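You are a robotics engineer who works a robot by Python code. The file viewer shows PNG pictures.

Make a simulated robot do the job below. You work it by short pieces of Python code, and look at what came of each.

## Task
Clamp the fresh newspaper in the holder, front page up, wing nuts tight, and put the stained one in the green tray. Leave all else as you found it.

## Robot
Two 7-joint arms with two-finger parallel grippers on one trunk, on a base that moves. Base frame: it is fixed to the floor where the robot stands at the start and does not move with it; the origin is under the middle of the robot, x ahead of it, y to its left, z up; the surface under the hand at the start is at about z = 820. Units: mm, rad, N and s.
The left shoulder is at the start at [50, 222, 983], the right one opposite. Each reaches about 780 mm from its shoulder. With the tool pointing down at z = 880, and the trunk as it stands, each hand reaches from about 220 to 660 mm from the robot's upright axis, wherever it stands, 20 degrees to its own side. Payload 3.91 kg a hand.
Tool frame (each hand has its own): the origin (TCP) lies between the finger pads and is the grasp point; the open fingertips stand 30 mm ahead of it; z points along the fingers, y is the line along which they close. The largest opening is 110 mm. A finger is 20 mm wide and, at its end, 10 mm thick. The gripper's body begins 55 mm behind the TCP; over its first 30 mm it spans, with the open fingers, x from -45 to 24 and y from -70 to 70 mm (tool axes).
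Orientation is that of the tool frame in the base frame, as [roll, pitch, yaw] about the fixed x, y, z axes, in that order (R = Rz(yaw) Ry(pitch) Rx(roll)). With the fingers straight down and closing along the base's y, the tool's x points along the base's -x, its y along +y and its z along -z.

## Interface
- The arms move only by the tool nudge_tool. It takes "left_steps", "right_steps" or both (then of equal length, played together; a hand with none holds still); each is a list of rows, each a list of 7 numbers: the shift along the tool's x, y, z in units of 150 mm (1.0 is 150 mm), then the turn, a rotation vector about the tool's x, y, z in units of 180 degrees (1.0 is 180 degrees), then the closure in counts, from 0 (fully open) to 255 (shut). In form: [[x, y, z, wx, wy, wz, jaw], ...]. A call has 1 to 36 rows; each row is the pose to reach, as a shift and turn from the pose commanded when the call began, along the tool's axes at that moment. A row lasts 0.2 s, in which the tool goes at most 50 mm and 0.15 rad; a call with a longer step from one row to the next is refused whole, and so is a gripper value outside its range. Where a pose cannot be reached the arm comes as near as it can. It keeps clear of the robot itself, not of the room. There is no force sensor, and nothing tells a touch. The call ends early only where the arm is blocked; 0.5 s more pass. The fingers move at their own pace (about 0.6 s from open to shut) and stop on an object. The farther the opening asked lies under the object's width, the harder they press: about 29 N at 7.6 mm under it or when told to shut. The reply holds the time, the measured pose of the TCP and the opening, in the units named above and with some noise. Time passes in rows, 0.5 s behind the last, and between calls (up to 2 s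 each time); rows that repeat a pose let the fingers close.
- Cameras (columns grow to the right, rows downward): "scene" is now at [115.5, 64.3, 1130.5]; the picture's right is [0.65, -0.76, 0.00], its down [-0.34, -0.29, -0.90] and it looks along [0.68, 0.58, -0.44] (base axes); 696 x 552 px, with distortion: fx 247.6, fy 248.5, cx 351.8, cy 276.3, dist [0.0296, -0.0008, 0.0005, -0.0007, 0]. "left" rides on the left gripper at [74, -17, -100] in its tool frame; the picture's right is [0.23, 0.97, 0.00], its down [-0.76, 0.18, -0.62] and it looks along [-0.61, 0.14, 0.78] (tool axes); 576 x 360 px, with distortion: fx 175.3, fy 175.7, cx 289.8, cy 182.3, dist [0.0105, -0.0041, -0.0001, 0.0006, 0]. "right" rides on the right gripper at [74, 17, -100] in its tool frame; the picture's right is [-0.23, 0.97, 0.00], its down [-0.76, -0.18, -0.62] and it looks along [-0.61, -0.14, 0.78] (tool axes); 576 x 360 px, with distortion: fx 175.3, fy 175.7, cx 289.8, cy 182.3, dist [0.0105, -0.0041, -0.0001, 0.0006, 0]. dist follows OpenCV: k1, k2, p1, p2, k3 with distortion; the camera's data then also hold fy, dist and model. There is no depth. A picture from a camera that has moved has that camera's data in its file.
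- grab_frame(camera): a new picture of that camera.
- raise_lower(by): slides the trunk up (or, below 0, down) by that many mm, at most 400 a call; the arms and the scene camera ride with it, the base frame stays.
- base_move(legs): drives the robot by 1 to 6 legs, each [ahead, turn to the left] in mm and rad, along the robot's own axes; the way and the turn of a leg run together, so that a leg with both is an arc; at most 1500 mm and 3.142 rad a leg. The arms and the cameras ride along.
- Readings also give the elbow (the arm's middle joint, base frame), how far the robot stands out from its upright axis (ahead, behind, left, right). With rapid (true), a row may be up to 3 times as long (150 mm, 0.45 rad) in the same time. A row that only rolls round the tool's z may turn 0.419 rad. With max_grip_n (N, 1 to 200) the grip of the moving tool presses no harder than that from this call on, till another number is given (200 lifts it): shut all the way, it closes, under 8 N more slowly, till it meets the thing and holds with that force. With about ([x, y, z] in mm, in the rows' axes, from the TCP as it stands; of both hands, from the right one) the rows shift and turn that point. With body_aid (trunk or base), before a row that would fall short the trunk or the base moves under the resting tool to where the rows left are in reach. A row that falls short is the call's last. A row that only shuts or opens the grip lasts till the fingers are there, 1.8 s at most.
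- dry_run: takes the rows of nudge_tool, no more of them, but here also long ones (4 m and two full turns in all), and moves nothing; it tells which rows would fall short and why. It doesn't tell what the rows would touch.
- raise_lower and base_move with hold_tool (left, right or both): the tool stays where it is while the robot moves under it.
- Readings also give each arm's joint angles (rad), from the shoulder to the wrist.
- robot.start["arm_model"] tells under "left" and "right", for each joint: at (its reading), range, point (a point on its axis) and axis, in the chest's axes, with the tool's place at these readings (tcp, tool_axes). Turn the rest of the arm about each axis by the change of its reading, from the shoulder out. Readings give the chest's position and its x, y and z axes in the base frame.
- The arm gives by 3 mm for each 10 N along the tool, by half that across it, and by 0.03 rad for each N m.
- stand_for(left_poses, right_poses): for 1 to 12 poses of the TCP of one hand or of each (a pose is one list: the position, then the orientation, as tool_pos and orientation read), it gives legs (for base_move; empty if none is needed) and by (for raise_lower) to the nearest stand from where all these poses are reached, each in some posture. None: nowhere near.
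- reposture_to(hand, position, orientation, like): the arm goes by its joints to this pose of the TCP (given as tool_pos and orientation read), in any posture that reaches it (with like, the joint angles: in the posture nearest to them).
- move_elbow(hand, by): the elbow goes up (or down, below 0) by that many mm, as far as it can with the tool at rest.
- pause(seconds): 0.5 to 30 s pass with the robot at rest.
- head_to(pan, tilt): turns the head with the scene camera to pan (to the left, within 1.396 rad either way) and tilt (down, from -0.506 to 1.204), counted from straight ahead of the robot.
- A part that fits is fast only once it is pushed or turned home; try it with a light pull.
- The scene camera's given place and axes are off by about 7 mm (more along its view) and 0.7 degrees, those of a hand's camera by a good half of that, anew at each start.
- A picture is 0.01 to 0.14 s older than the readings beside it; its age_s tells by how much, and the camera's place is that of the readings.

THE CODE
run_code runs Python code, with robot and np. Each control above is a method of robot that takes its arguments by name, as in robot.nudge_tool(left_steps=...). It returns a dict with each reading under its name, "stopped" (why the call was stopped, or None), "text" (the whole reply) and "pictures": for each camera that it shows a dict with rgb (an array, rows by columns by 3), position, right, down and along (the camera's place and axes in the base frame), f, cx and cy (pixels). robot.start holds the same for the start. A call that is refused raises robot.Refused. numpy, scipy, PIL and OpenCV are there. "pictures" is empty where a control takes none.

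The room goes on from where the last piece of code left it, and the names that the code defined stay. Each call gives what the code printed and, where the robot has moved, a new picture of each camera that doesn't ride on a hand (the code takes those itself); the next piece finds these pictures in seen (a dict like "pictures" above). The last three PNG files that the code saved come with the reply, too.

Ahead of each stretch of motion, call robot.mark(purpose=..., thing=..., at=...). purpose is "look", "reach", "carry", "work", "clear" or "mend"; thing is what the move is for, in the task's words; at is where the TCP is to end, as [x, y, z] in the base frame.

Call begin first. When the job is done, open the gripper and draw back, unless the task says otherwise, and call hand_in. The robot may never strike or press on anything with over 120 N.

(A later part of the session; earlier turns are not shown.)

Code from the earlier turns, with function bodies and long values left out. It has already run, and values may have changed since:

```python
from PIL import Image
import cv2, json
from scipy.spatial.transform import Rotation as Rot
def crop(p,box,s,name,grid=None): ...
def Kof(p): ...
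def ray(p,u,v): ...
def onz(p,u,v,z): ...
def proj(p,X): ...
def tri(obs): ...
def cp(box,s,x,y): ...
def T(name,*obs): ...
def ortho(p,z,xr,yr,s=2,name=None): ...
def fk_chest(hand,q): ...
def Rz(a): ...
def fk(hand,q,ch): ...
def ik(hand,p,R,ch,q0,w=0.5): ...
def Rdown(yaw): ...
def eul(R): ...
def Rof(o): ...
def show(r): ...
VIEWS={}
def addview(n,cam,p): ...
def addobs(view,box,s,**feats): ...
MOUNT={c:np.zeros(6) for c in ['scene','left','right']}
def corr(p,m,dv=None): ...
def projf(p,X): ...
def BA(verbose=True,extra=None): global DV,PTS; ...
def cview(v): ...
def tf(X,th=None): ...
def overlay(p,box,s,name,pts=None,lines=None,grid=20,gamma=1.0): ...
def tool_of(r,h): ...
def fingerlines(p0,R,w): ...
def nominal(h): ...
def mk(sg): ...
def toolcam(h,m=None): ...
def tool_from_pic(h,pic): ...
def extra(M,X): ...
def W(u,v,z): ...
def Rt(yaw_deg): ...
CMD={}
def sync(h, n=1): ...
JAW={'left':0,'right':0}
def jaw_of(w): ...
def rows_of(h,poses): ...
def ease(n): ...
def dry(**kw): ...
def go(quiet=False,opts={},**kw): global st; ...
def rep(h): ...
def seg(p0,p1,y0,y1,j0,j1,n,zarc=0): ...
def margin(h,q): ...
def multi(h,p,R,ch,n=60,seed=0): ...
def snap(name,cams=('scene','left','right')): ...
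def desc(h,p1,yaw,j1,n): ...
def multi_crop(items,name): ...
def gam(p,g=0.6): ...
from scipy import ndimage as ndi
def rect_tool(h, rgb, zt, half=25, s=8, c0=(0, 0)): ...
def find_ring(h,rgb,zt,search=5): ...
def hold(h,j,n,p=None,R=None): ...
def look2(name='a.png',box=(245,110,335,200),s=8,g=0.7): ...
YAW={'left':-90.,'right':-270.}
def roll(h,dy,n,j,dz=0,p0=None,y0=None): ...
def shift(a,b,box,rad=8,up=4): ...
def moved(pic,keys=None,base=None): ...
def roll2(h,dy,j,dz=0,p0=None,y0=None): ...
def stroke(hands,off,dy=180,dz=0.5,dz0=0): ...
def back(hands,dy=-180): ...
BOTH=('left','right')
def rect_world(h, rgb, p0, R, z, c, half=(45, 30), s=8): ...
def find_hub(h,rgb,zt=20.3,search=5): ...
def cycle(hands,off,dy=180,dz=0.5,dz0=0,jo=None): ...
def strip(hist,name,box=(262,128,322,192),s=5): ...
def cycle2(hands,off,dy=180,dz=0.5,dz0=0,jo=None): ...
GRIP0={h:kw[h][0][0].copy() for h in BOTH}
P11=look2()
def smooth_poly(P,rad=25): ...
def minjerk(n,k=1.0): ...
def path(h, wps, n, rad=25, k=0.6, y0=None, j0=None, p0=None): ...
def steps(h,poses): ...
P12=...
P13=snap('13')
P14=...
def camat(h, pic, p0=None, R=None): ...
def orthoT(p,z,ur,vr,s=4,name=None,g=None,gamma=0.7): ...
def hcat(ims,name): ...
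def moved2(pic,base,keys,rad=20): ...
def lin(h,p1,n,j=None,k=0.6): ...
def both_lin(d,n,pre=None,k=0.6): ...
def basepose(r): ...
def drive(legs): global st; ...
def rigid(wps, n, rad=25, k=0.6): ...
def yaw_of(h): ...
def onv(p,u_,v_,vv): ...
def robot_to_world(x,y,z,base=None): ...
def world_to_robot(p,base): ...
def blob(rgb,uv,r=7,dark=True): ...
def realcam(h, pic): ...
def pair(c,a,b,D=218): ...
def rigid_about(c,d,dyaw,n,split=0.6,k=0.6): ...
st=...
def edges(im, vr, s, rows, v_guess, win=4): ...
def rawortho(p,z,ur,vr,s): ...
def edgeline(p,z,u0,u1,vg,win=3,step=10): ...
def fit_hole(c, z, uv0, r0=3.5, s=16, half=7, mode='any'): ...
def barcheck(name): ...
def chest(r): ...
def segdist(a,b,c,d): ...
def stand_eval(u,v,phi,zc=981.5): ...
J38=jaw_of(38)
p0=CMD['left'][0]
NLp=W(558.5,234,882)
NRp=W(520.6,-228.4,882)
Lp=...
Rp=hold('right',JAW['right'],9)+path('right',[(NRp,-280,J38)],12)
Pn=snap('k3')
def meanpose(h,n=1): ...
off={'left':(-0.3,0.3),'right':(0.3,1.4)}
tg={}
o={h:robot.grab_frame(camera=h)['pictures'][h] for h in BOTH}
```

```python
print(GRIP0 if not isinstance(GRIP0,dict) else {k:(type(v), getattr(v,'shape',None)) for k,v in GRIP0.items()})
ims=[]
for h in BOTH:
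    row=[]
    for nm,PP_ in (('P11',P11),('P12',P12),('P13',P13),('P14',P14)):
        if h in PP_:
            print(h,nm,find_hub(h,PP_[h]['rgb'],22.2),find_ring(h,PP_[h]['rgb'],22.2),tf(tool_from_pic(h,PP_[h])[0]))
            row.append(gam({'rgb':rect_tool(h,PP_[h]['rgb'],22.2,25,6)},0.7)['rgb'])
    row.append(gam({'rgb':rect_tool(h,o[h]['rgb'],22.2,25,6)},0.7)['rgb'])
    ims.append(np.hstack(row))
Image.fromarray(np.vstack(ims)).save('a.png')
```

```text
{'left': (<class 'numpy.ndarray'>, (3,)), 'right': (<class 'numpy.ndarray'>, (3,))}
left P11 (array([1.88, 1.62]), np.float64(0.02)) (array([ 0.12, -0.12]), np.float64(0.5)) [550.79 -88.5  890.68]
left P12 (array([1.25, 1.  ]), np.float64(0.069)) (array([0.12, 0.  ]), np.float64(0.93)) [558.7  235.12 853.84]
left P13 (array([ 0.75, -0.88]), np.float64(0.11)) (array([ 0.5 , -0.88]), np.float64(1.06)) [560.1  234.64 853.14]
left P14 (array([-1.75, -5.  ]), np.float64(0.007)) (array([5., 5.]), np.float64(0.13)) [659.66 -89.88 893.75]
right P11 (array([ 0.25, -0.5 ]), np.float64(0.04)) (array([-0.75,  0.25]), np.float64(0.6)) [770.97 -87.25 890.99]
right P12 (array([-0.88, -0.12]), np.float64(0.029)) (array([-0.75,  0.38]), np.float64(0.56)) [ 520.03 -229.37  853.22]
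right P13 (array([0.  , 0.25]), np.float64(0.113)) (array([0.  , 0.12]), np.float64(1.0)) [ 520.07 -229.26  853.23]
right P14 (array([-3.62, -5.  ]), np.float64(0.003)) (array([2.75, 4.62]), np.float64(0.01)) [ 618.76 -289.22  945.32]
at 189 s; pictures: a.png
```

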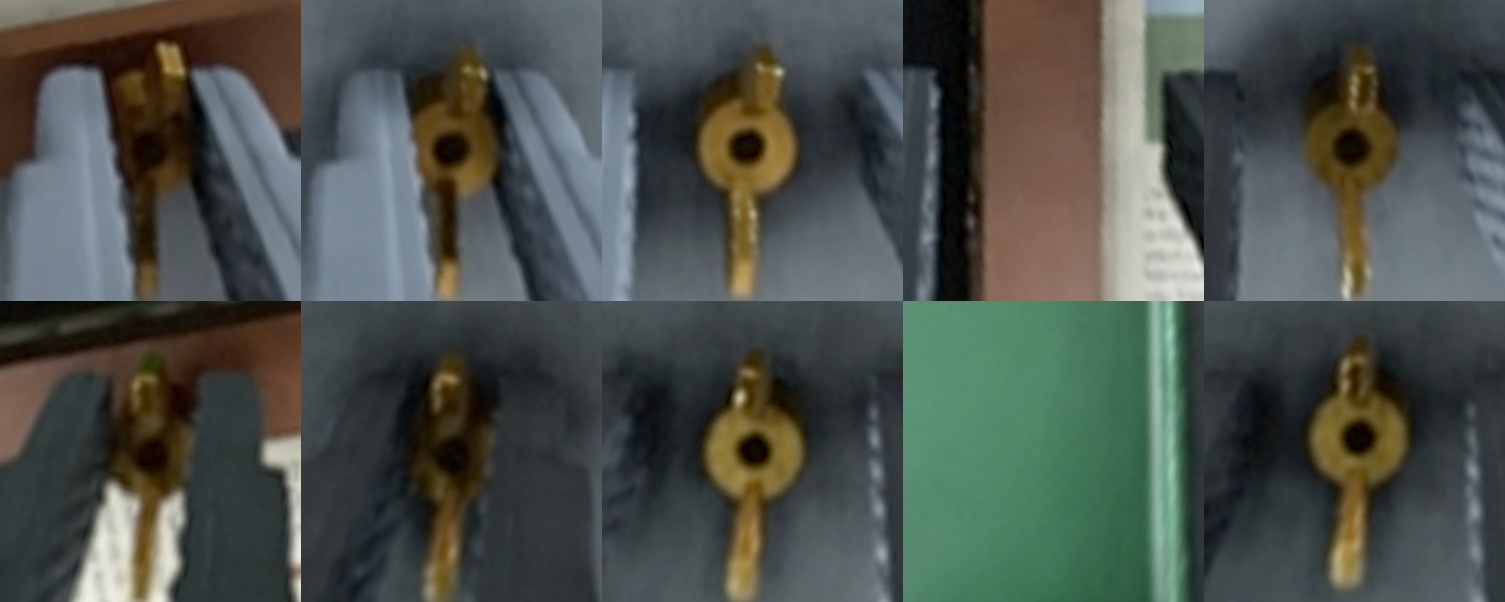

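```python
off={'left':(0.0,-0.2),'right':(2.3,0.5)}
kw={}
for h in BOTH:
    p=CMD[h][0]+CMD[h][1]@np.array([*off[h],0.])
    kw[h]=hold(h,jaw_of(30),1,p)+hold(h,jaw_of(22),1,p)+hold(h,255,1,p)
go(**kw)
og={h:robot.grab_frame(camera=h)['pictures'][h] for h in BOTH}
for h in BOTH: print(h,find_ring(h,og[h]['rgb'],22.2),tf(tool_from_pic(h,og[h])[0]))
hcat([gam({'rgb':rect_tool(h,og[h]['rgb'],22.2,30,8)},0.6)['rgb'] for h in BOTH],'a.png')
```

```text
t 190.1 stopped None
  left uvz [559.09 234.3  853.7 ] err [ 0.61 -0.02  0.1 ] roterr [-0.11 -0.18 -0.14] w 14.7 q [2.398, 0.878, -2.225, 2.351, 1.958, -1.258, 2.754]
  right uvz [ 518.2  -232.69  853.  ] err [-0.08 -2.06 -0.2 ] roterr [-0.33  0.09 -0.04] w 14.8 q [2.229, 1.171, -2.108, 2.129, -1.328, 1.515, 2.428]
left (array([-3.62, -3.12]), np.float64(0.36)) [558.52 234.79 852.69]
right (array([-1.88,  0.5 ]), np.float64(0.62)) [ 518.41 -230.22  853.62]
at 190 s; pictures: scene, a.png
```

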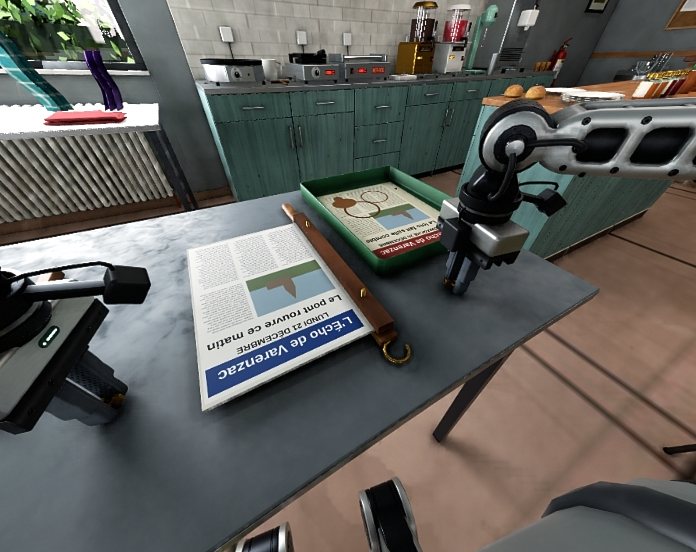

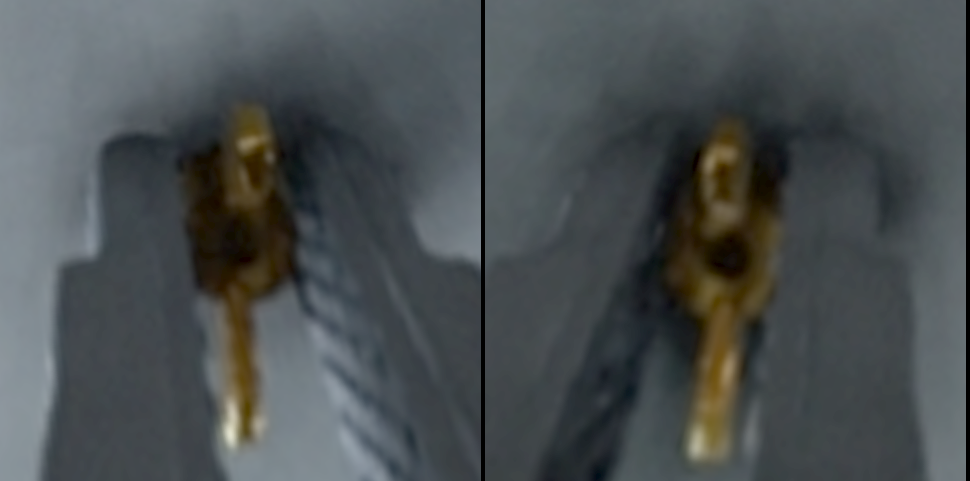

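```python
robot.mark(purpose='carry',thing='wing nuts',at=[float(x) for x in W(551,-73,886.5)])
pl=CMD['left'][0];pr=CMD['right'][0]
Lp=path('left',[(pl+[0,0,45],75,255),(W(556,170,925),72,255)],8,rad=[25])
Rp=path('right',[(pr+[0,0,45],-280,255),(W(545,-215,928),-255,255)],8,rad=[20])
print(steps('left',Lp),steps('right',Rp))
Rp=[(p,Rt(-280+30*t),j) for (p,_,j),t in zip(Rp,[0,0.03,0.13,0.32,0.55,0.77,0.93,1])]
print(steps('right',Rp))
go(left=Lp,right=Rp);YAW['left']=72;YAW['right']=-250
drive([[15,0.157]])
Pn=snap('k4')
hcat([gam({'rgb':rect_tool(h,Pn[h]['rgb'],22.2,30,8)},0.6)['rgb'] for h in BOTH],'a.png')
for h in BOTH: print(h,find_ring(h,Pn[h]['rgb'],22.2))
print(CMD,YAW)
```

```text
(np.float64(22.4), 0.019) (np.float64(17.8), 0.161)
(np.float64(17.8), 0.12)
t 192.1 stopped None
  left uvz [557.04 169.82 924.3 ] err [ 1.04 -0.18 -0.7 ] roterr [-0.24 -0.2   0.23] w 14.7 q [2.468, 0.644, -2.047, 2.162, 2.225, -1.323, 2.724]
  right uvz [ 544.9  -215.76  927.4 ] err [-0.1  -0.76 -0.6 ] roterr [-0.35 -0.03 -0.36] w 14.8 q [2.293, 1.025, -1.981, 1.963, -1.162, 1.646, 1.901]
t 193.3 stopped None [213.0, 159.5, 0.152] [213.2, 157.5, 983.9]
base uv [240.34 113.  ] heading rel -2.716478466837549
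  left uvz [560.03 219.82 925.1 ] err [1.03 1.83 0.1 ] roterr [-0.2  -0.18  0.16] w 14.7 q [2.468, 0.646, -2.047, 2.164, 2.225, -1.325, 2.724]
  right uvz [ 608.18 -164.3   926.7 ] err [ 0.2  -0.26 -1.3 ] roterr [-0.32 -0.14  0.21] w 14.8 q [2.29, 1.026, -1.979, 1.965, -1.164, 1.644, 1.895]
left (array([-3.38, -3.25]), np.float64(0.47))
right (array([-4.25,  2.38]), np.float64(0.38))
{'left': [array([504.55, 324.7 , 925.  ]), array([[ 0.04, -1.  ,  0.  ],
       [-1.  , -0.04,  0.  ],
       [ 0.  ,  0.  , -1.  ]])], 'right': [array([628.46, -39.98, 928.  ]), array([[ 0.65, -0.76,  0.  ],
       [-0.76, -0.65,  0.  ],
       [ 0.  ,  0.  , -1.  ]])]} {'left': np.float64(80.94321184522855), 'right': np.float64(-241.05678815477145)}
at 193 s; pictures: scene, a.png
```

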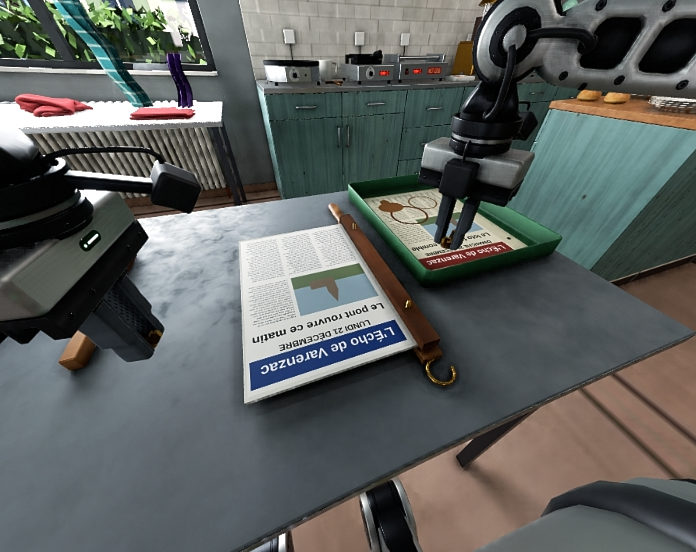

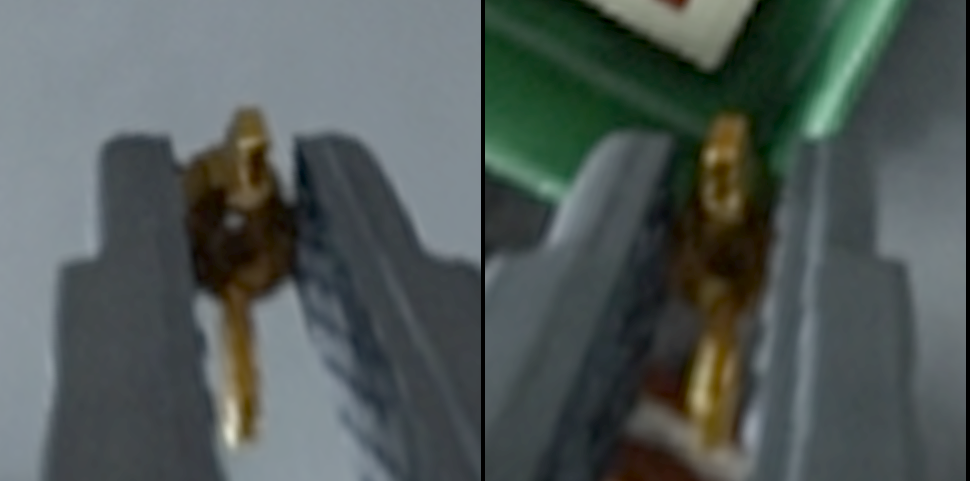

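```python
cs=corr(Pn['scene'],MOUNT['scene']);cs0=corr(VIEWS['Sk3'][1],MOUNT['scene'])
hcat([orthoT(c,859,(536,566),(-88,-58),12,g=5) for c in (cs0,cs)]+[orthoT(c,859,(753,783),(-88,-58),12,g=5) for c in (cs0,cs)],'a.png')
Lp=path('left',[(W(551,-73.2,920),60,255)],18,k=0.6)
Rp=[(p,Rt(YAW['right']+(-100-YAW['right'])*t),j) for (p,_,j),t in zip(path('right',[(W(768.5,-72.5,920),-100,255)],18,k=0.6),np.cumsum([0.6]+[1]*16+[0.6])/17.2)]
print(steps('left',Lp),steps('right',Rp))
L2=[(W(551,-73.2,884),Rt(y),255) for y in (60,30,0,-30,-60,-90,-120)]
R2=[(W(768.5,-72.5,884),Rt(y),255) for y in (-100,-130,-160,-190,-220,-250,-280)]
d=dry(left=Lp+L2,right=Rp+R2)
```

```text
(np.float64(26.5), 0.033) (np.float64(16.8), 0.143)
every row is in reach
at 193 s; pictures: scene, a.png
```

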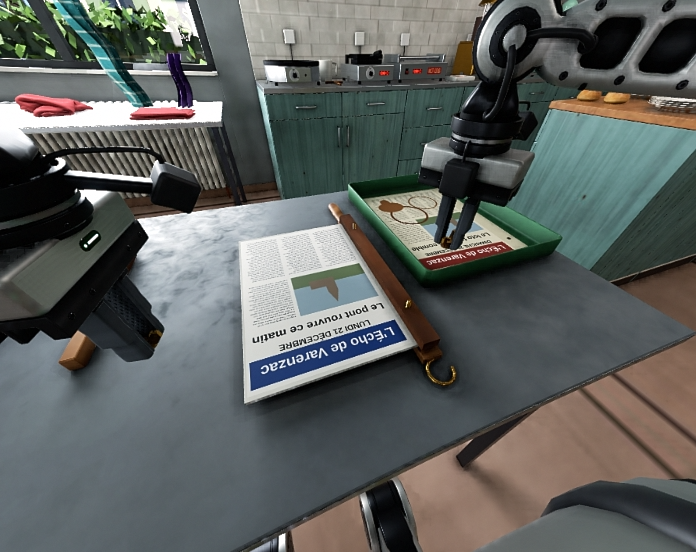

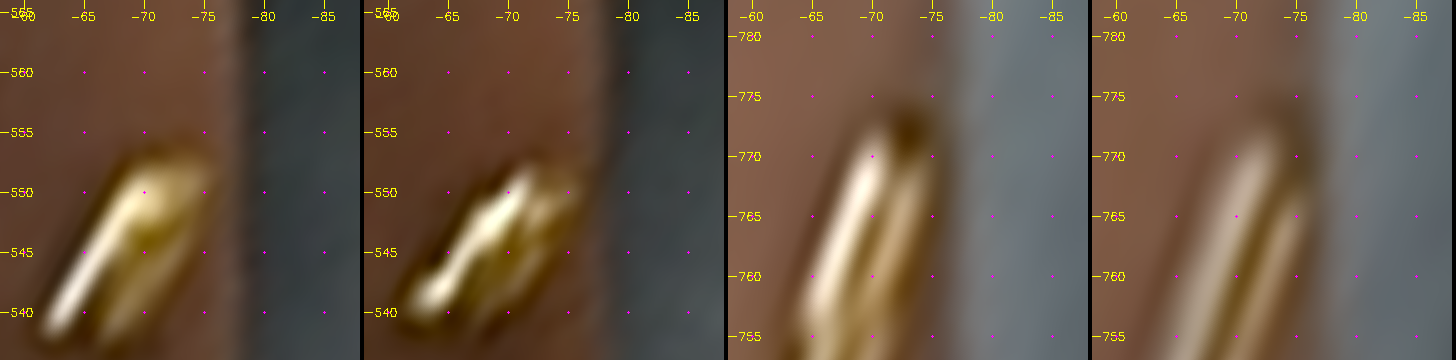

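```python
go(left=Lp,right=Rp);YAW['left']=60;YAW['right']=-100
Ph=snap('k5')
for h in BOTH: print(h,tf(tool_from_pic(h,Ph[h])[0]))
def toolview(h,rgb,zt,half=25,s=12,g=0.6,c0=(0,0),marks=((0,0),)):
    im=np.ascontiguousarray(gam({'rgb':rect_tool(h,rgb,zt,half,s,c0)},g)['rgb'])
    for k in range(-half//5*5,half+1,5):
        for l in range(-half//5*5,half+1,5):
            cv2.circle(im,(int((half+l)*s),int((half-k)*s)),1,(255,0,255),-1)
    for m in marks:
        c=(int(round((half+m[1]-c0[1])*s)),int(round((half-m[0]+c0[0])*s)));cv2.drawMarker(im,c,(0,255,255),cv2.MARKER_CROSS,9,1)
    return im
hcat([toolview(h,Ph[h]['rgb'],920-859.5) for h in BOTH],'a.png')
hcat([toolview(h,Ph[h]['rgb'],22.2) for h in BOTH],'b.png')
crop(gam(Ph['scene'],0.7),(300,170,470,400),5,'c.png',10)
```

```text
t 197.3 stopped None
  left uvz [550.35 -72.07 922.3 ] err [-0.65  1.13  2.3 ] roterr [-0.39 -0.21  0.08] w 14.7 q [2.225, -0.304, -1.789, 1.299, 2.295, -1.386, 2.557]
  right uvz [767.33 -73.82 919.6 ] err [-1.17 -1.32 -0.4 ] roterr [-0.21 -0.23  0.16] w 14.8 q [1.922, 0.461, -1.744, 1.206, -1.279, 1.67, -0.716]
left [551.11 -69.73 920.56]
right [766.93 -73.51 919.29]
at 197 s; pictures: scene, a.png, b.png, c.png
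```

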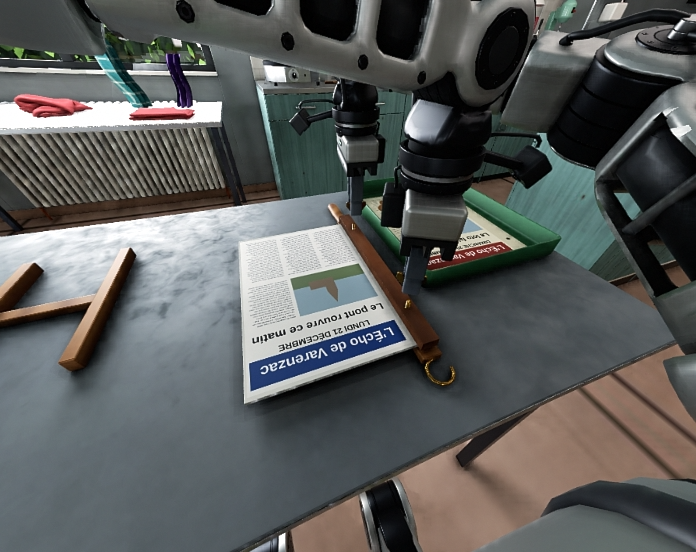

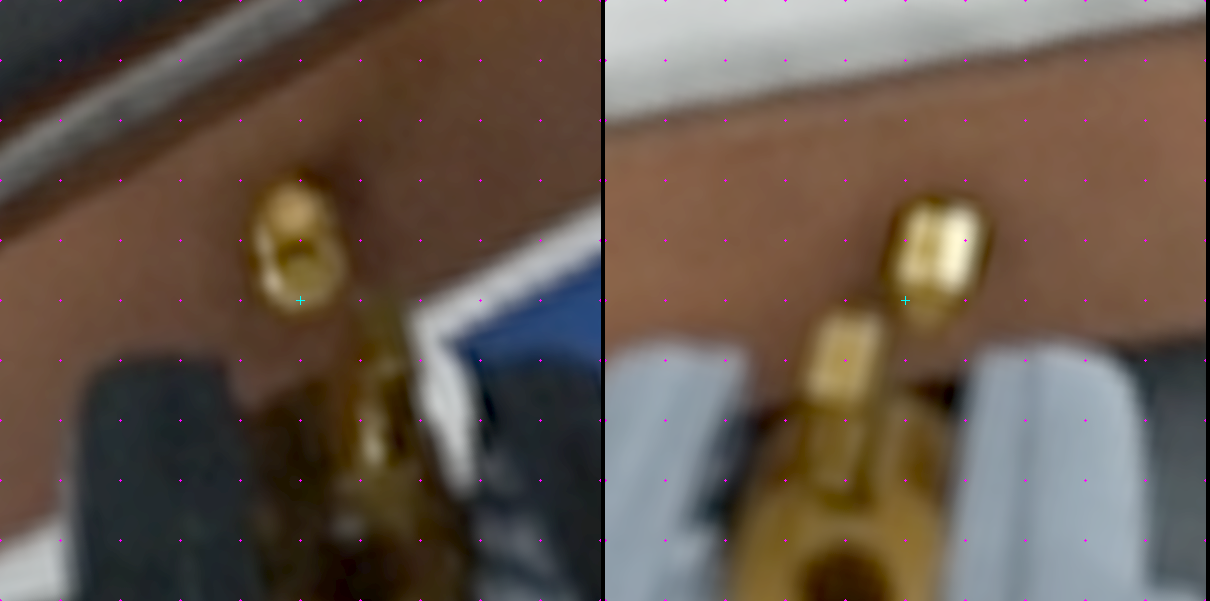

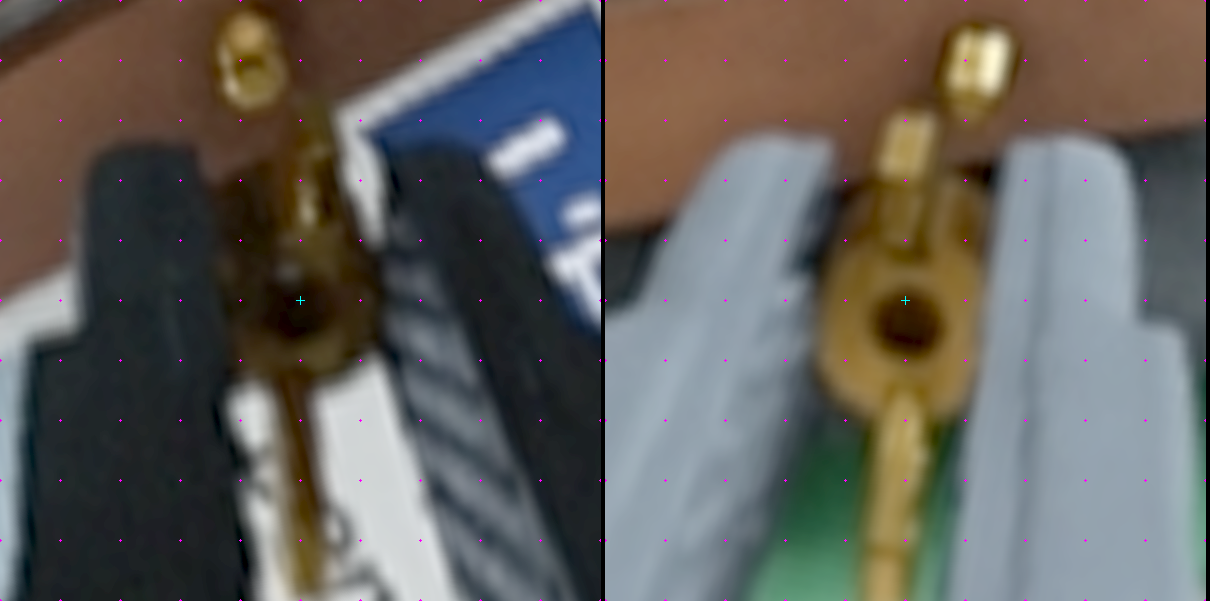

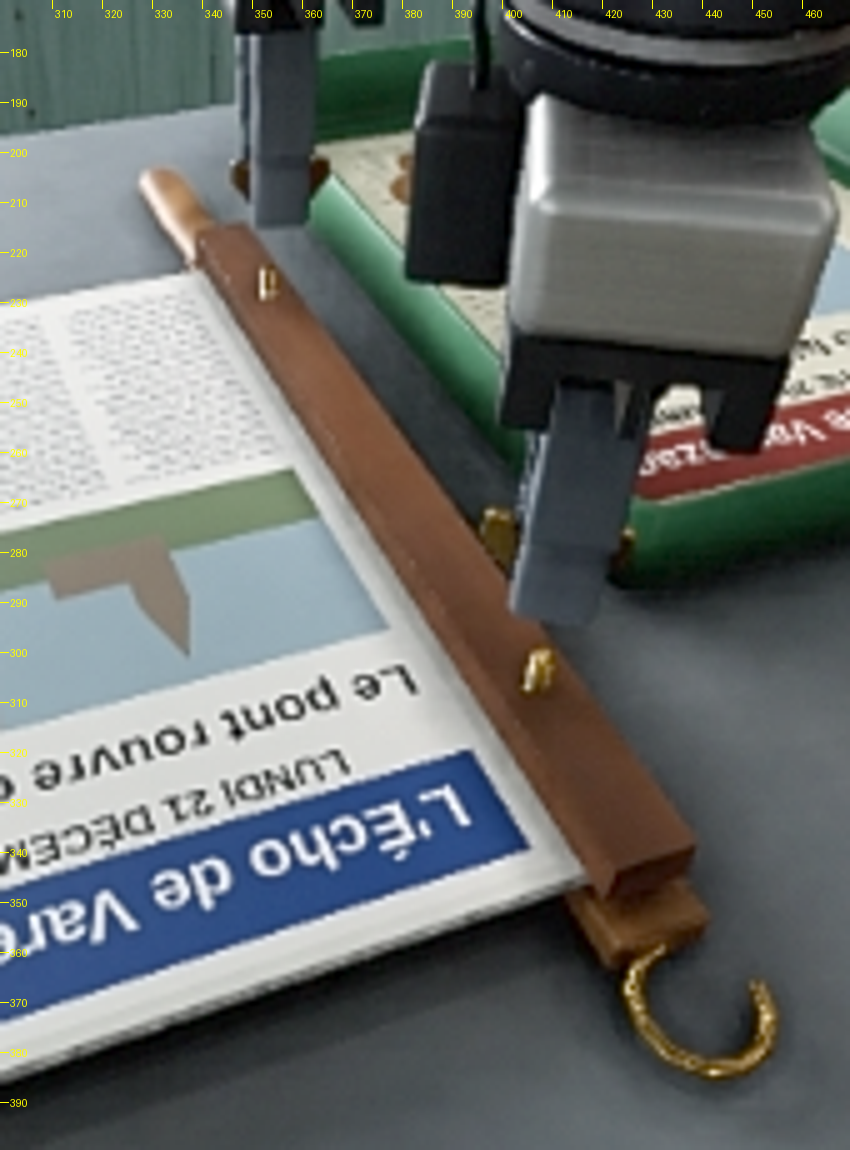

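```python
HOV={h:[CMD[h][0].copy(),CMD[h][1].copy()] for h in BOTH}
off={'left':(0.9,0.1),'right':(1.5,1.4)}
kw={}
for h in BOTH:
    p=CMD[h][0]+CMD[h][1]@np.array([*off[h],0.]);p[2]=895.5
    kw[h]=lin(h,p,5)
go(**kw)
Pl=snap('k6')
for h in BOTH: print(h,tf(tool_from_pic(h,Pl[h])[0]))
Image.fromarray(np.vstack([np.hstack([gam(P_[h],0.7)['rgb'] for h in BOTH]) for P_ in (Ph,Pl)])).save('a.png')
hcat([toolview(h,Pl[h]['rgb'],895.5-848.5) for h in BOTH],'b.png')
multi_crop([(gam(Pl['scene'],0.6),(385,275,435,325),12),(gam(Pl['scene'],0.6),(330,200,380,250),12)],'c.png')
```

```text
t 198.7 stopped None
  left uvz [552.43 -72.39 894.9 ] err [ 1.97  1.54 -0.6 ] roterr [-0.34 -0.24  0.08] w 14.7 q [2.208, -0.318, -1.834, 1.326, 2.29, -1.321, 2.564]
  right uvz [771.04 -71.61 894.8 ] err [ 0.9  -0.34 -0.7 ] roterr [-0.23 -0.34  0.1 ] w 14.8 q [1.881, 0.464, -1.754, 1.222, -1.3, 1.627, -0.705]
left [551.49 -71.46 895.57]
right [770.28 -71.45 895.87]
at 199 s; pictures: scene, a.png, b.png, c.png
```

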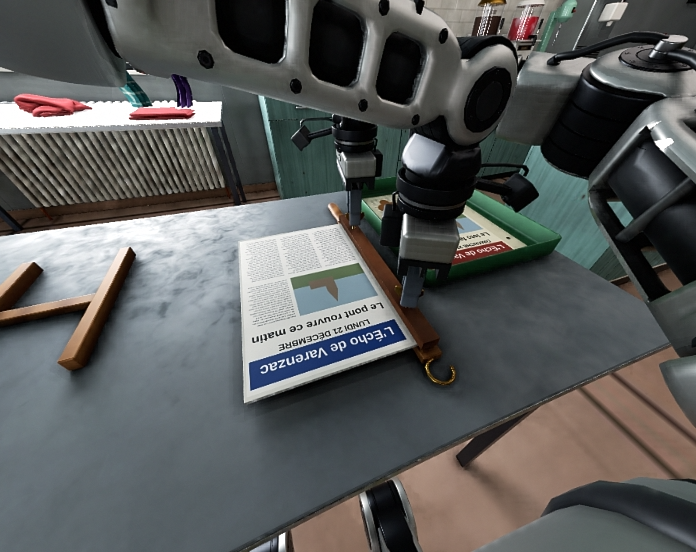

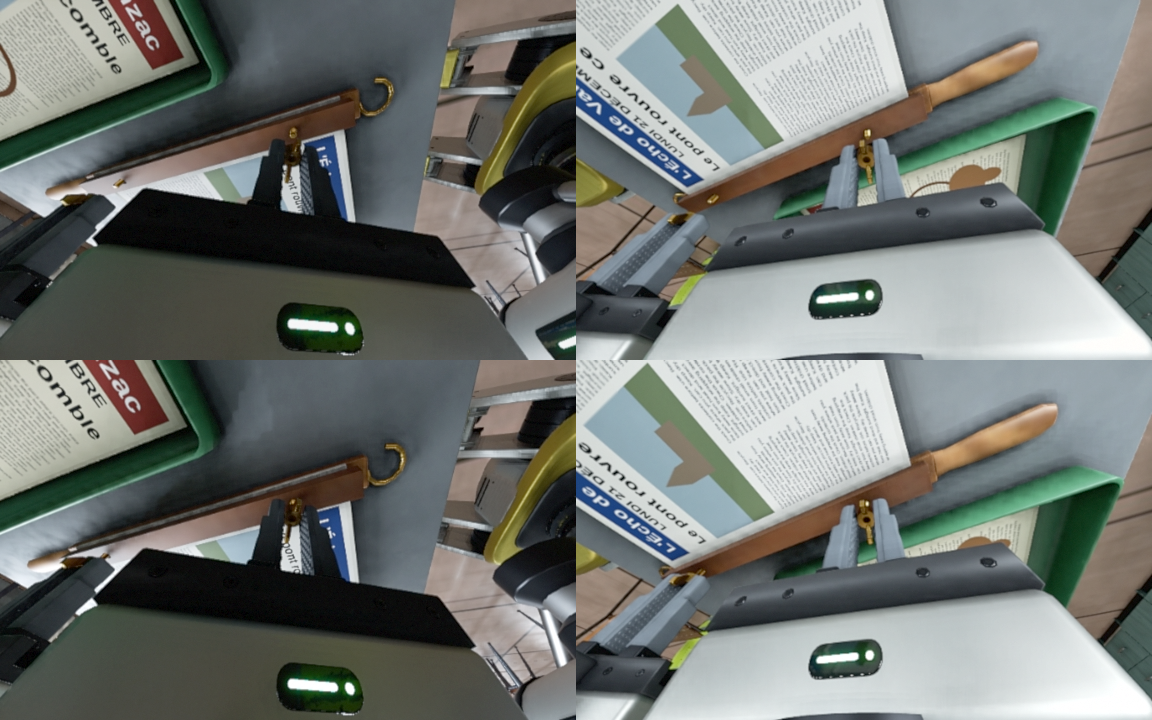

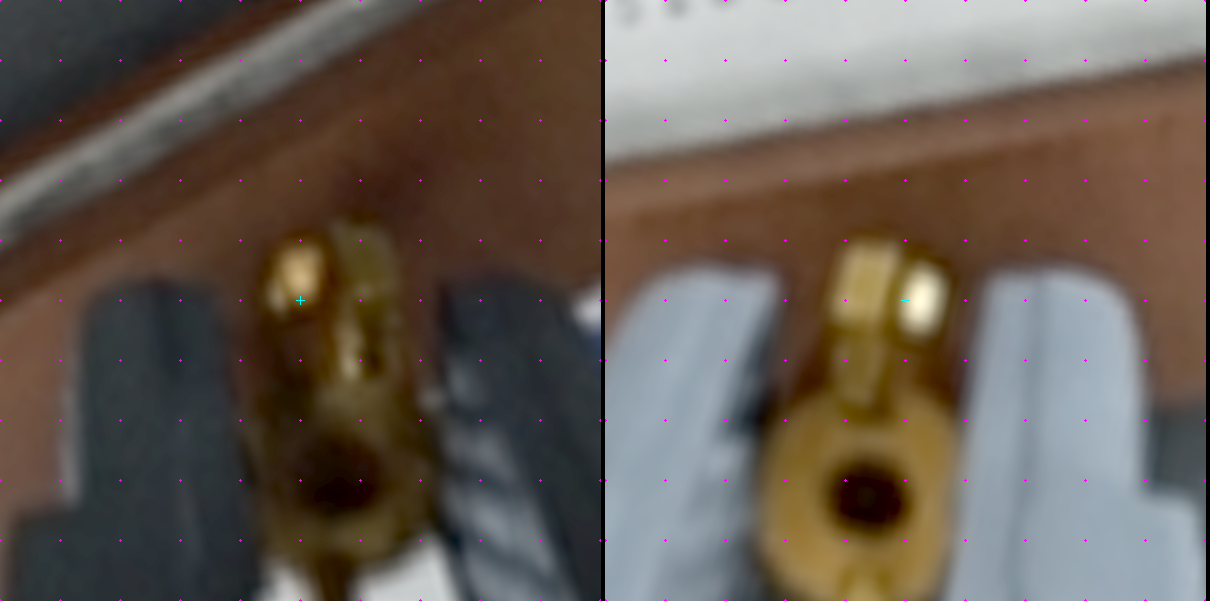

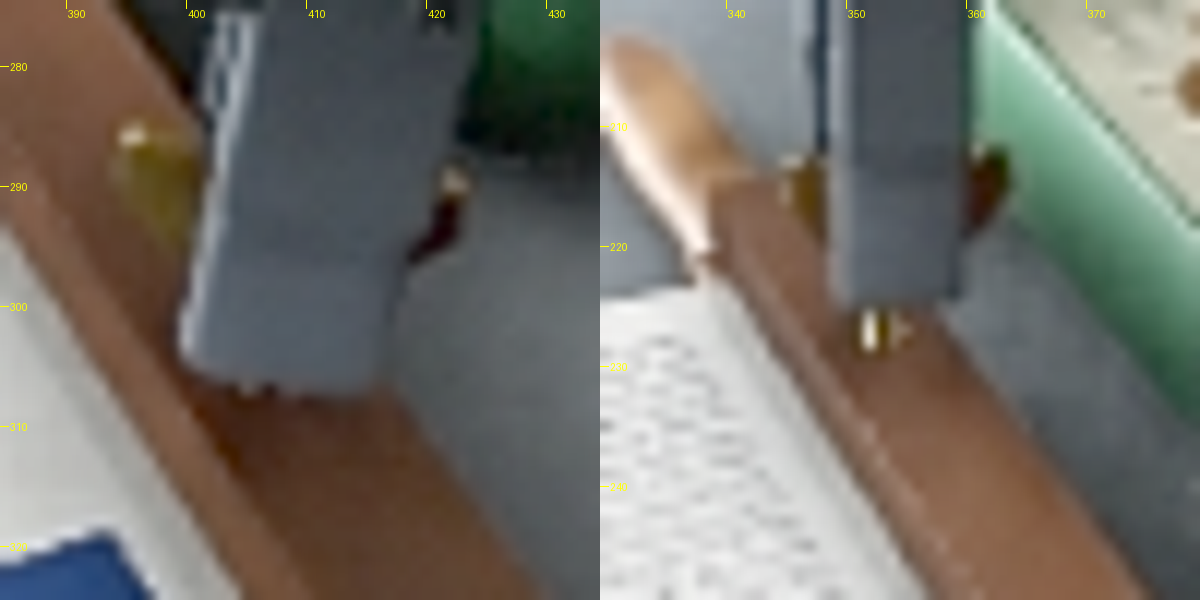

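```python
from scipy.optimize import least_squares
def gray(rgb,sig=0.8):
    g=np.log(rgb.astype('f4').sum(2)+30);return cv2.GaussianBlur(g,(0,0),sig)-cv2.GaussianBlur(g,(0,0),6)
def samp(im,uv): return ndi.map_coordinates(im,[uv[:,1],uv[:,0]],order=1,mode='nearest')
def register(h,picA,poseA,picB,poseB,X,full=True):
    cA=camat(h,picA,*poseA);x=np.zeros(6)
    for sig in (1.6,0.8):
        a=samp(gray(picA['rgb'],sig),projf(cA,X));gB=gray(picB['rgb'],sig)
        def f(x):
            cB=camat(h,picB,poseB[0]+x[:3],Rot.from_rotvec(x[3:]/200).as_matrix()@poseB[1])
            return np.r_[samp(gB,projf(cB,X))-a,x[3:]*(0.3 if full else 30),x[:3]*0.01]
        s=least_squares(f,x,diff_step=None,loss='soft_l1',f_scale=0.1,x_scale=1,jac='3-point');x=s.x
    return poseB[0]+x[:3],Rot.from_rotvec(x[3:]/200).as_matrix()@poseB[1],x,np.std(s.fun)/np.std(a)
def planepts(h,z,poly,pic,pose):
    m=np.zeros((360,576),'u1');cv2.fillPoly(m,[np.array(poly,np.int32)],1)
    vv,uu=np.nonzero(m);c=camat(h,pic,*pose);k=slice(None,None,3)
    return np.array([onz(c,u,v,z) for u,v in zip(uu[k],vv[k])])
poseB={h:(CMD[h][0],CMD[h][1]) for h in BOTH}
XR=planepts('right',835.5,[(75,8),(300,8),(322,95),(130,185),(20,100)],Pl['right'],poseB['right'])
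XL=np.vstack([planepts('left',824.5,[(10,8),(135,8),(180,62),(10,125)],Pl['left'],poseB['left']),planepts('left',835.5,[(326,152),(350,148),(356,215),(334,212)],Pl['left'],poseB['left']),planepts('left',835.5,[(195,184),(250,170),(248,198)],Pl['left'],poseB['left']),planepts('left',848.5,[(310,120),(362,110),(362,136),(310,142)],Pl['left'],poseB['left'])])
stud_t={'left':np.array([1.3,-0.1,60.5]),'right':np.array([0.0,1.9,60.5])}
for h,X in (('left',XL),('right',XR)):
    for full in (True,False):
        p,R,x,e=register(h,Pl[h],poseB[h],Ph[h],HOV[h],X,full)
        c=camat(h,Ph[h],p,R);uv=projf(toolcam(h),stud_t[h][None])[0]
        S_=onz(c,uv[0],uv[1],859.5)
        print(h,'hover pose err',tf(x[:3]),x[3:].round(2),'res',round(e,2),'stud',tf(S_),'in tool now',(CMD[h][1].T@(S_-CMD[h][0])).round(2))
Image.fromarray(np.vstack([np.hstack([toolview(h,Ph[h]['rgb'],920-848.5,15,16) for h in BOTH]),np.hstack([toolview(h,Pl[h]['rgb'],895.5-848.5,15,16) for h in BOTH])])).save('a.png')
for h in BOTH: print(h,find_ring(h,Pl[h]['rgb'],22.2))
```

```text
left hover pose err [-0.54  0.16  0.52] [-0.2   0.15  0.17] res 0.2 stud [549.91 -74.05 859.5 ] in tool now [ 0.38  0.42 36.  ]
left hover pose err [-0.59  0.2   0.56] [-0.  0.  0.] res 0.21 stud [549.92 -73.93 859.5 ] in tool now [ 0.28  0.47 36.  ]
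right hover pose err [-0.68  0.04 -0.95] [0.01 0.1  0.22] res 0.17 stud [769.82 -72.39 859.5 ] in tool now [-1.16 -0.12 36.  ]
right hover pose err [-0.79 -0.11 -0.84] [ 0. -0.  0.] res 0.18 stud [769.72 -72.59 859.5 ] in tool now [-1.38 -0.18 36.  ]
left (array([-0.38, -0.25]), np.float64(0.55))
right (array([-2.  ,  0.25]), np.float64(0.91))
at 199 s; pictures: a.png
```

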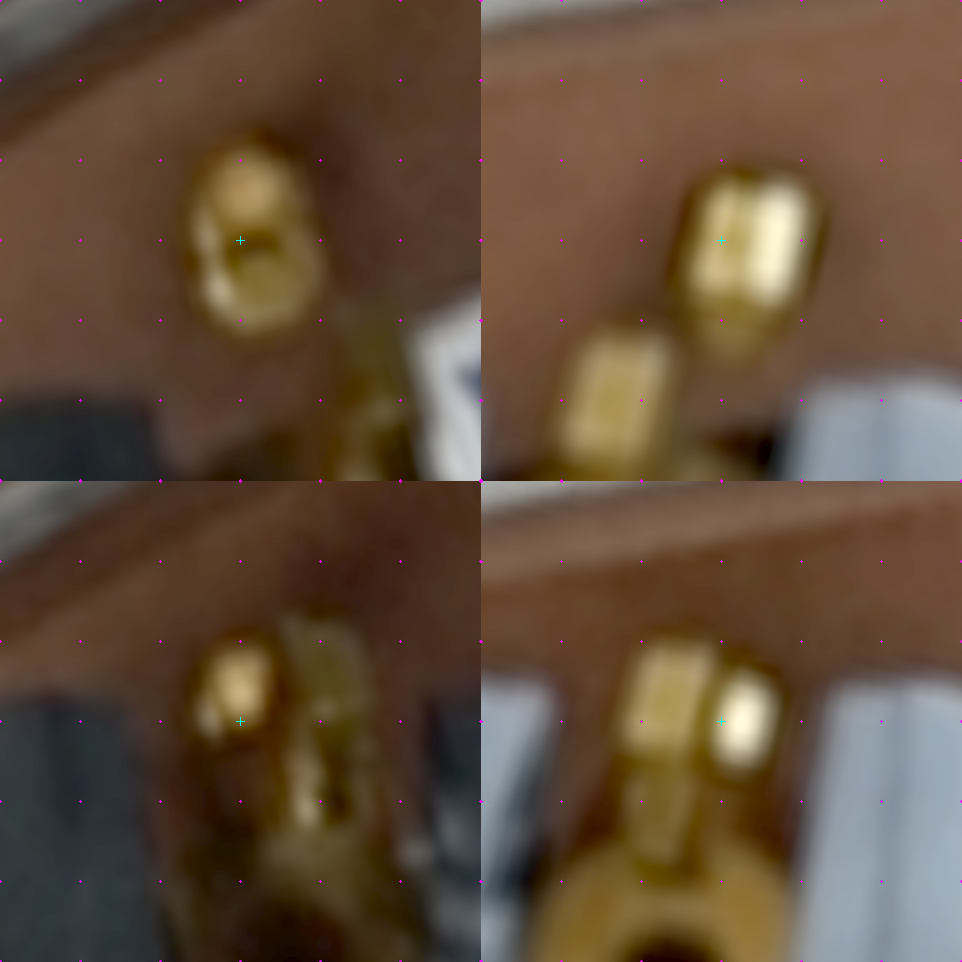

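```python
LOW={h:(CMD[h][0].copy(),CMD[h][1].copy()) for h in BOTH}
off={'left':(0.55,0.3),'right':(0.55,-0.35)}
kw={}
for h in BOTH:
    p=CMD[h][0]+CMD[h][1]@np.array([*off[h],0.])
    kw[h]=[(np.r_[p[:2],z],CMD[h][1],255) for z in (894.2,892.4,890.4,888.5,887.3)]
go(**kw)
Pm=snap('k7')
def regcheck(Pnew,ref=None,refpose=None):
    ref=ref or Pl;refpose=refpose or LOW;out={}
    for h in BOTH:
        pose=(CMD[h][0],CMD[h][1])
        if h=='right': X=planepts('right',835.5,[(75,8),(300,8),(322,90),(130,180),(20,100)],Pnew[h],pose)
        else: X=np.vstack([planepts('left',824.5,[(10,8),(130,8),(172,55),(10,120)],Pnew[h],pose),planepts('left',835.5,[(330,152),(352,148),(358,215),(336,212)],Pnew[h],pose),planepts('left',848.5,[(318,118),(366,108),(366,134),(318,140)],Pnew[h],pose)])
        p,R,x,e=register(h,ref[h],refpose[h],Pnew[h],pose,X,True)
        print(h,'pose err vs cmd',tf(x[:3]).round(2),'rot',np.degrees(x[3:]/200).round(2),'res',round(e,2),'nut',find_ring(h,Pnew[h]['rgb'],22.2),'pic z',tool_from_pic(h,Pnew[h])[0][2].round(2))
        out[h]=(p,R)
    return out
regcheck(Pm)
hcat([toolview(h,Pm[h]['rgb'],22.2) for h in BOTH],'a.png')
multi_crop([(gam(Pm['scene'],0.6),(385,275,435,325),12),(gam(Pm['scene'],0.6),(330,200,380,250),12)],'c.png')
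```

```text
t 200.1 stopped None
  left uvz [550.25 -72.56 888.3 ] err [0.32 1.69 1.  ] roterr [-0.34 -0.24  0.08] w 14.7 q [2.196, -0.323, -1.843, 1.337, 2.281, -1.304, 2.574]
  right uvz [769.71 -71.14 892.6 ] err [-0.18 -0.47  5.3 ] roterr [-0.03 -0.49  0.04] w 14.8 q [1.88, 0.469, -1.754, 1.232, -1.306, 1.62, -0.7]
left pose err vs cmd [-1.6  -1.15  0.45] rot [ 0.04 -0.16  0.07] res 0.19 nut (array([-0.88, -0.25]), np.float64(0.66)) pic z 887.61
right pose err vs cmd [-0.48 -0.74  6.13] rot [ 0.11 -0.29  0.1 ] res 0.08 nut (array([-3.88,  0.  ]), np.float64(0.88)) pic z 894.54
at 200 s; pictures: scene, a.png, c.png
```

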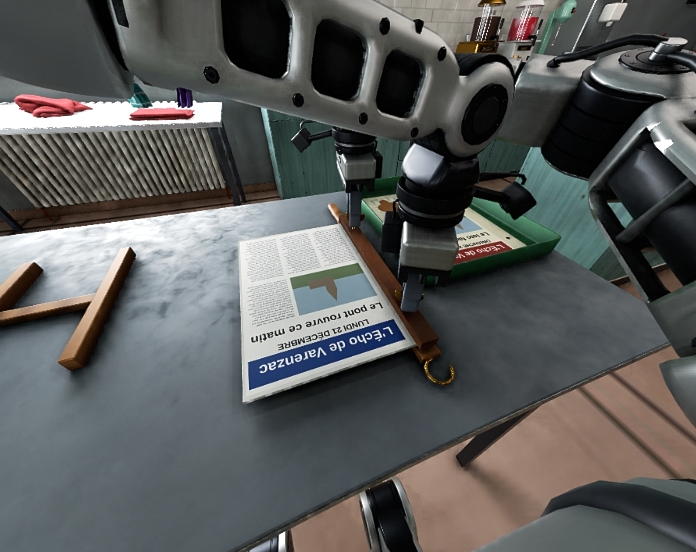

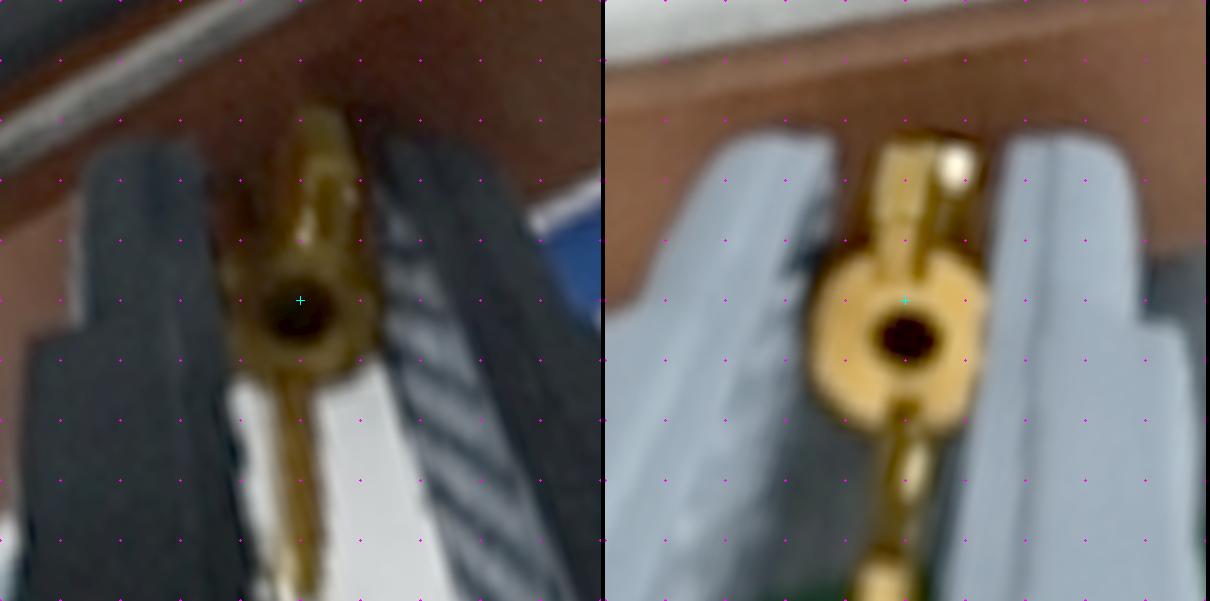

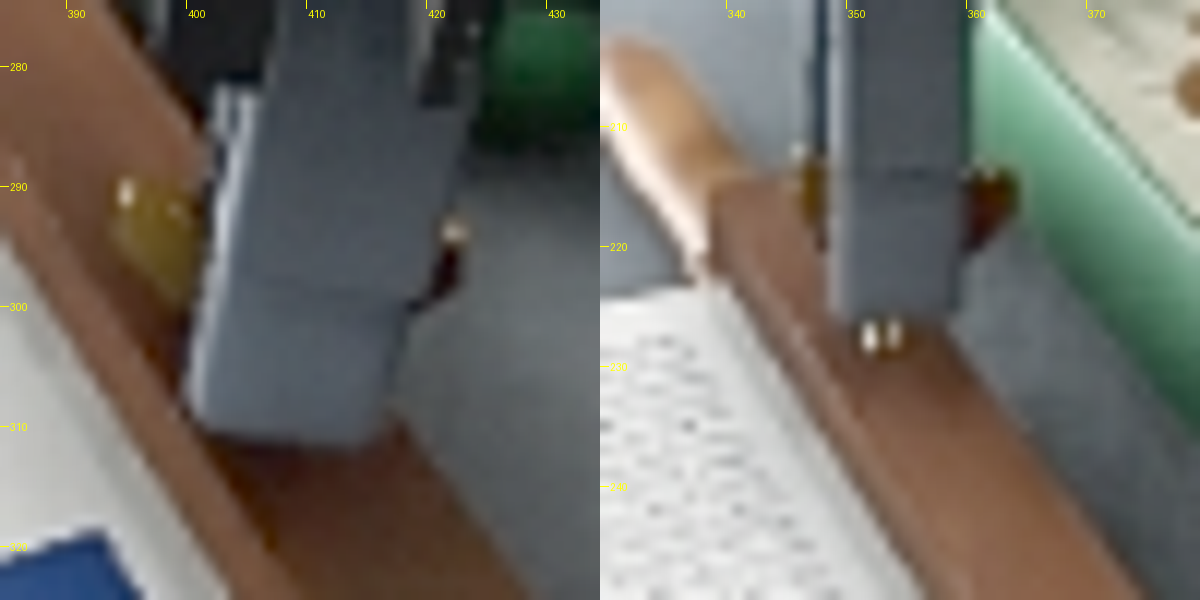

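```python
h='right';p=CMD[h][0].copy();p1=p+CMD[h][1]@np.array([1.6,0,0.])
robot.mark(purpose='mend',thing='far wing nut',at=[float(p1[0]),float(p1[1]),886.5])
go(right=[(np.r_[p[:2],892],CMD[h][1],255),(np.r_[p[:2],896],CMD[h][1],255),(np.r_[p1[:2],896.5],CMD[h][1],255)])
Pm2=snap('k8');rg=regcheck(Pm2)
Image.fromarray(np.hstack([toolview('right',P_['right']['rgb'],22.2,30,8) for P_ in (Pl,Pm,Pm2)])).save('a.png')
multi_crop([(gam(P_['scene'],0.6),(335,200,375,240),12) for P_ in (Pl,Pm,Pm2)],'b.png')
crop(gam(Pm2['left'],0.6),(60,170,140,230),12,'c.png',10)
```

```text
t 201.1 stopped None
  right uvz [770.54 -70.59 896.2 ] err [ 0.37 -1.5  -0.3 ] roterr [-0.2  -0.12  0.04] w 14.8 q [1.883, 0.463, -1.751, 1.225, -1.3, 1.63, -0.698]
left pose err vs cmd [-1.01 -1.3   0.18] rot [ 0.44 -0.07  0.4 ] res 0.21 nut (array([-0.62, -0.25]), np.float64(0.48)) pic z 887.48
right pose err vs cmd [-1.93 -1.18 -0.66] rot [0.   0.02 0.23] res 0.07 nut (array([-3.75, -0.12]), np.float64(0.86)) pic z 896.59
at 201 s; pictures: scene, a.png, b.png, c.png
```

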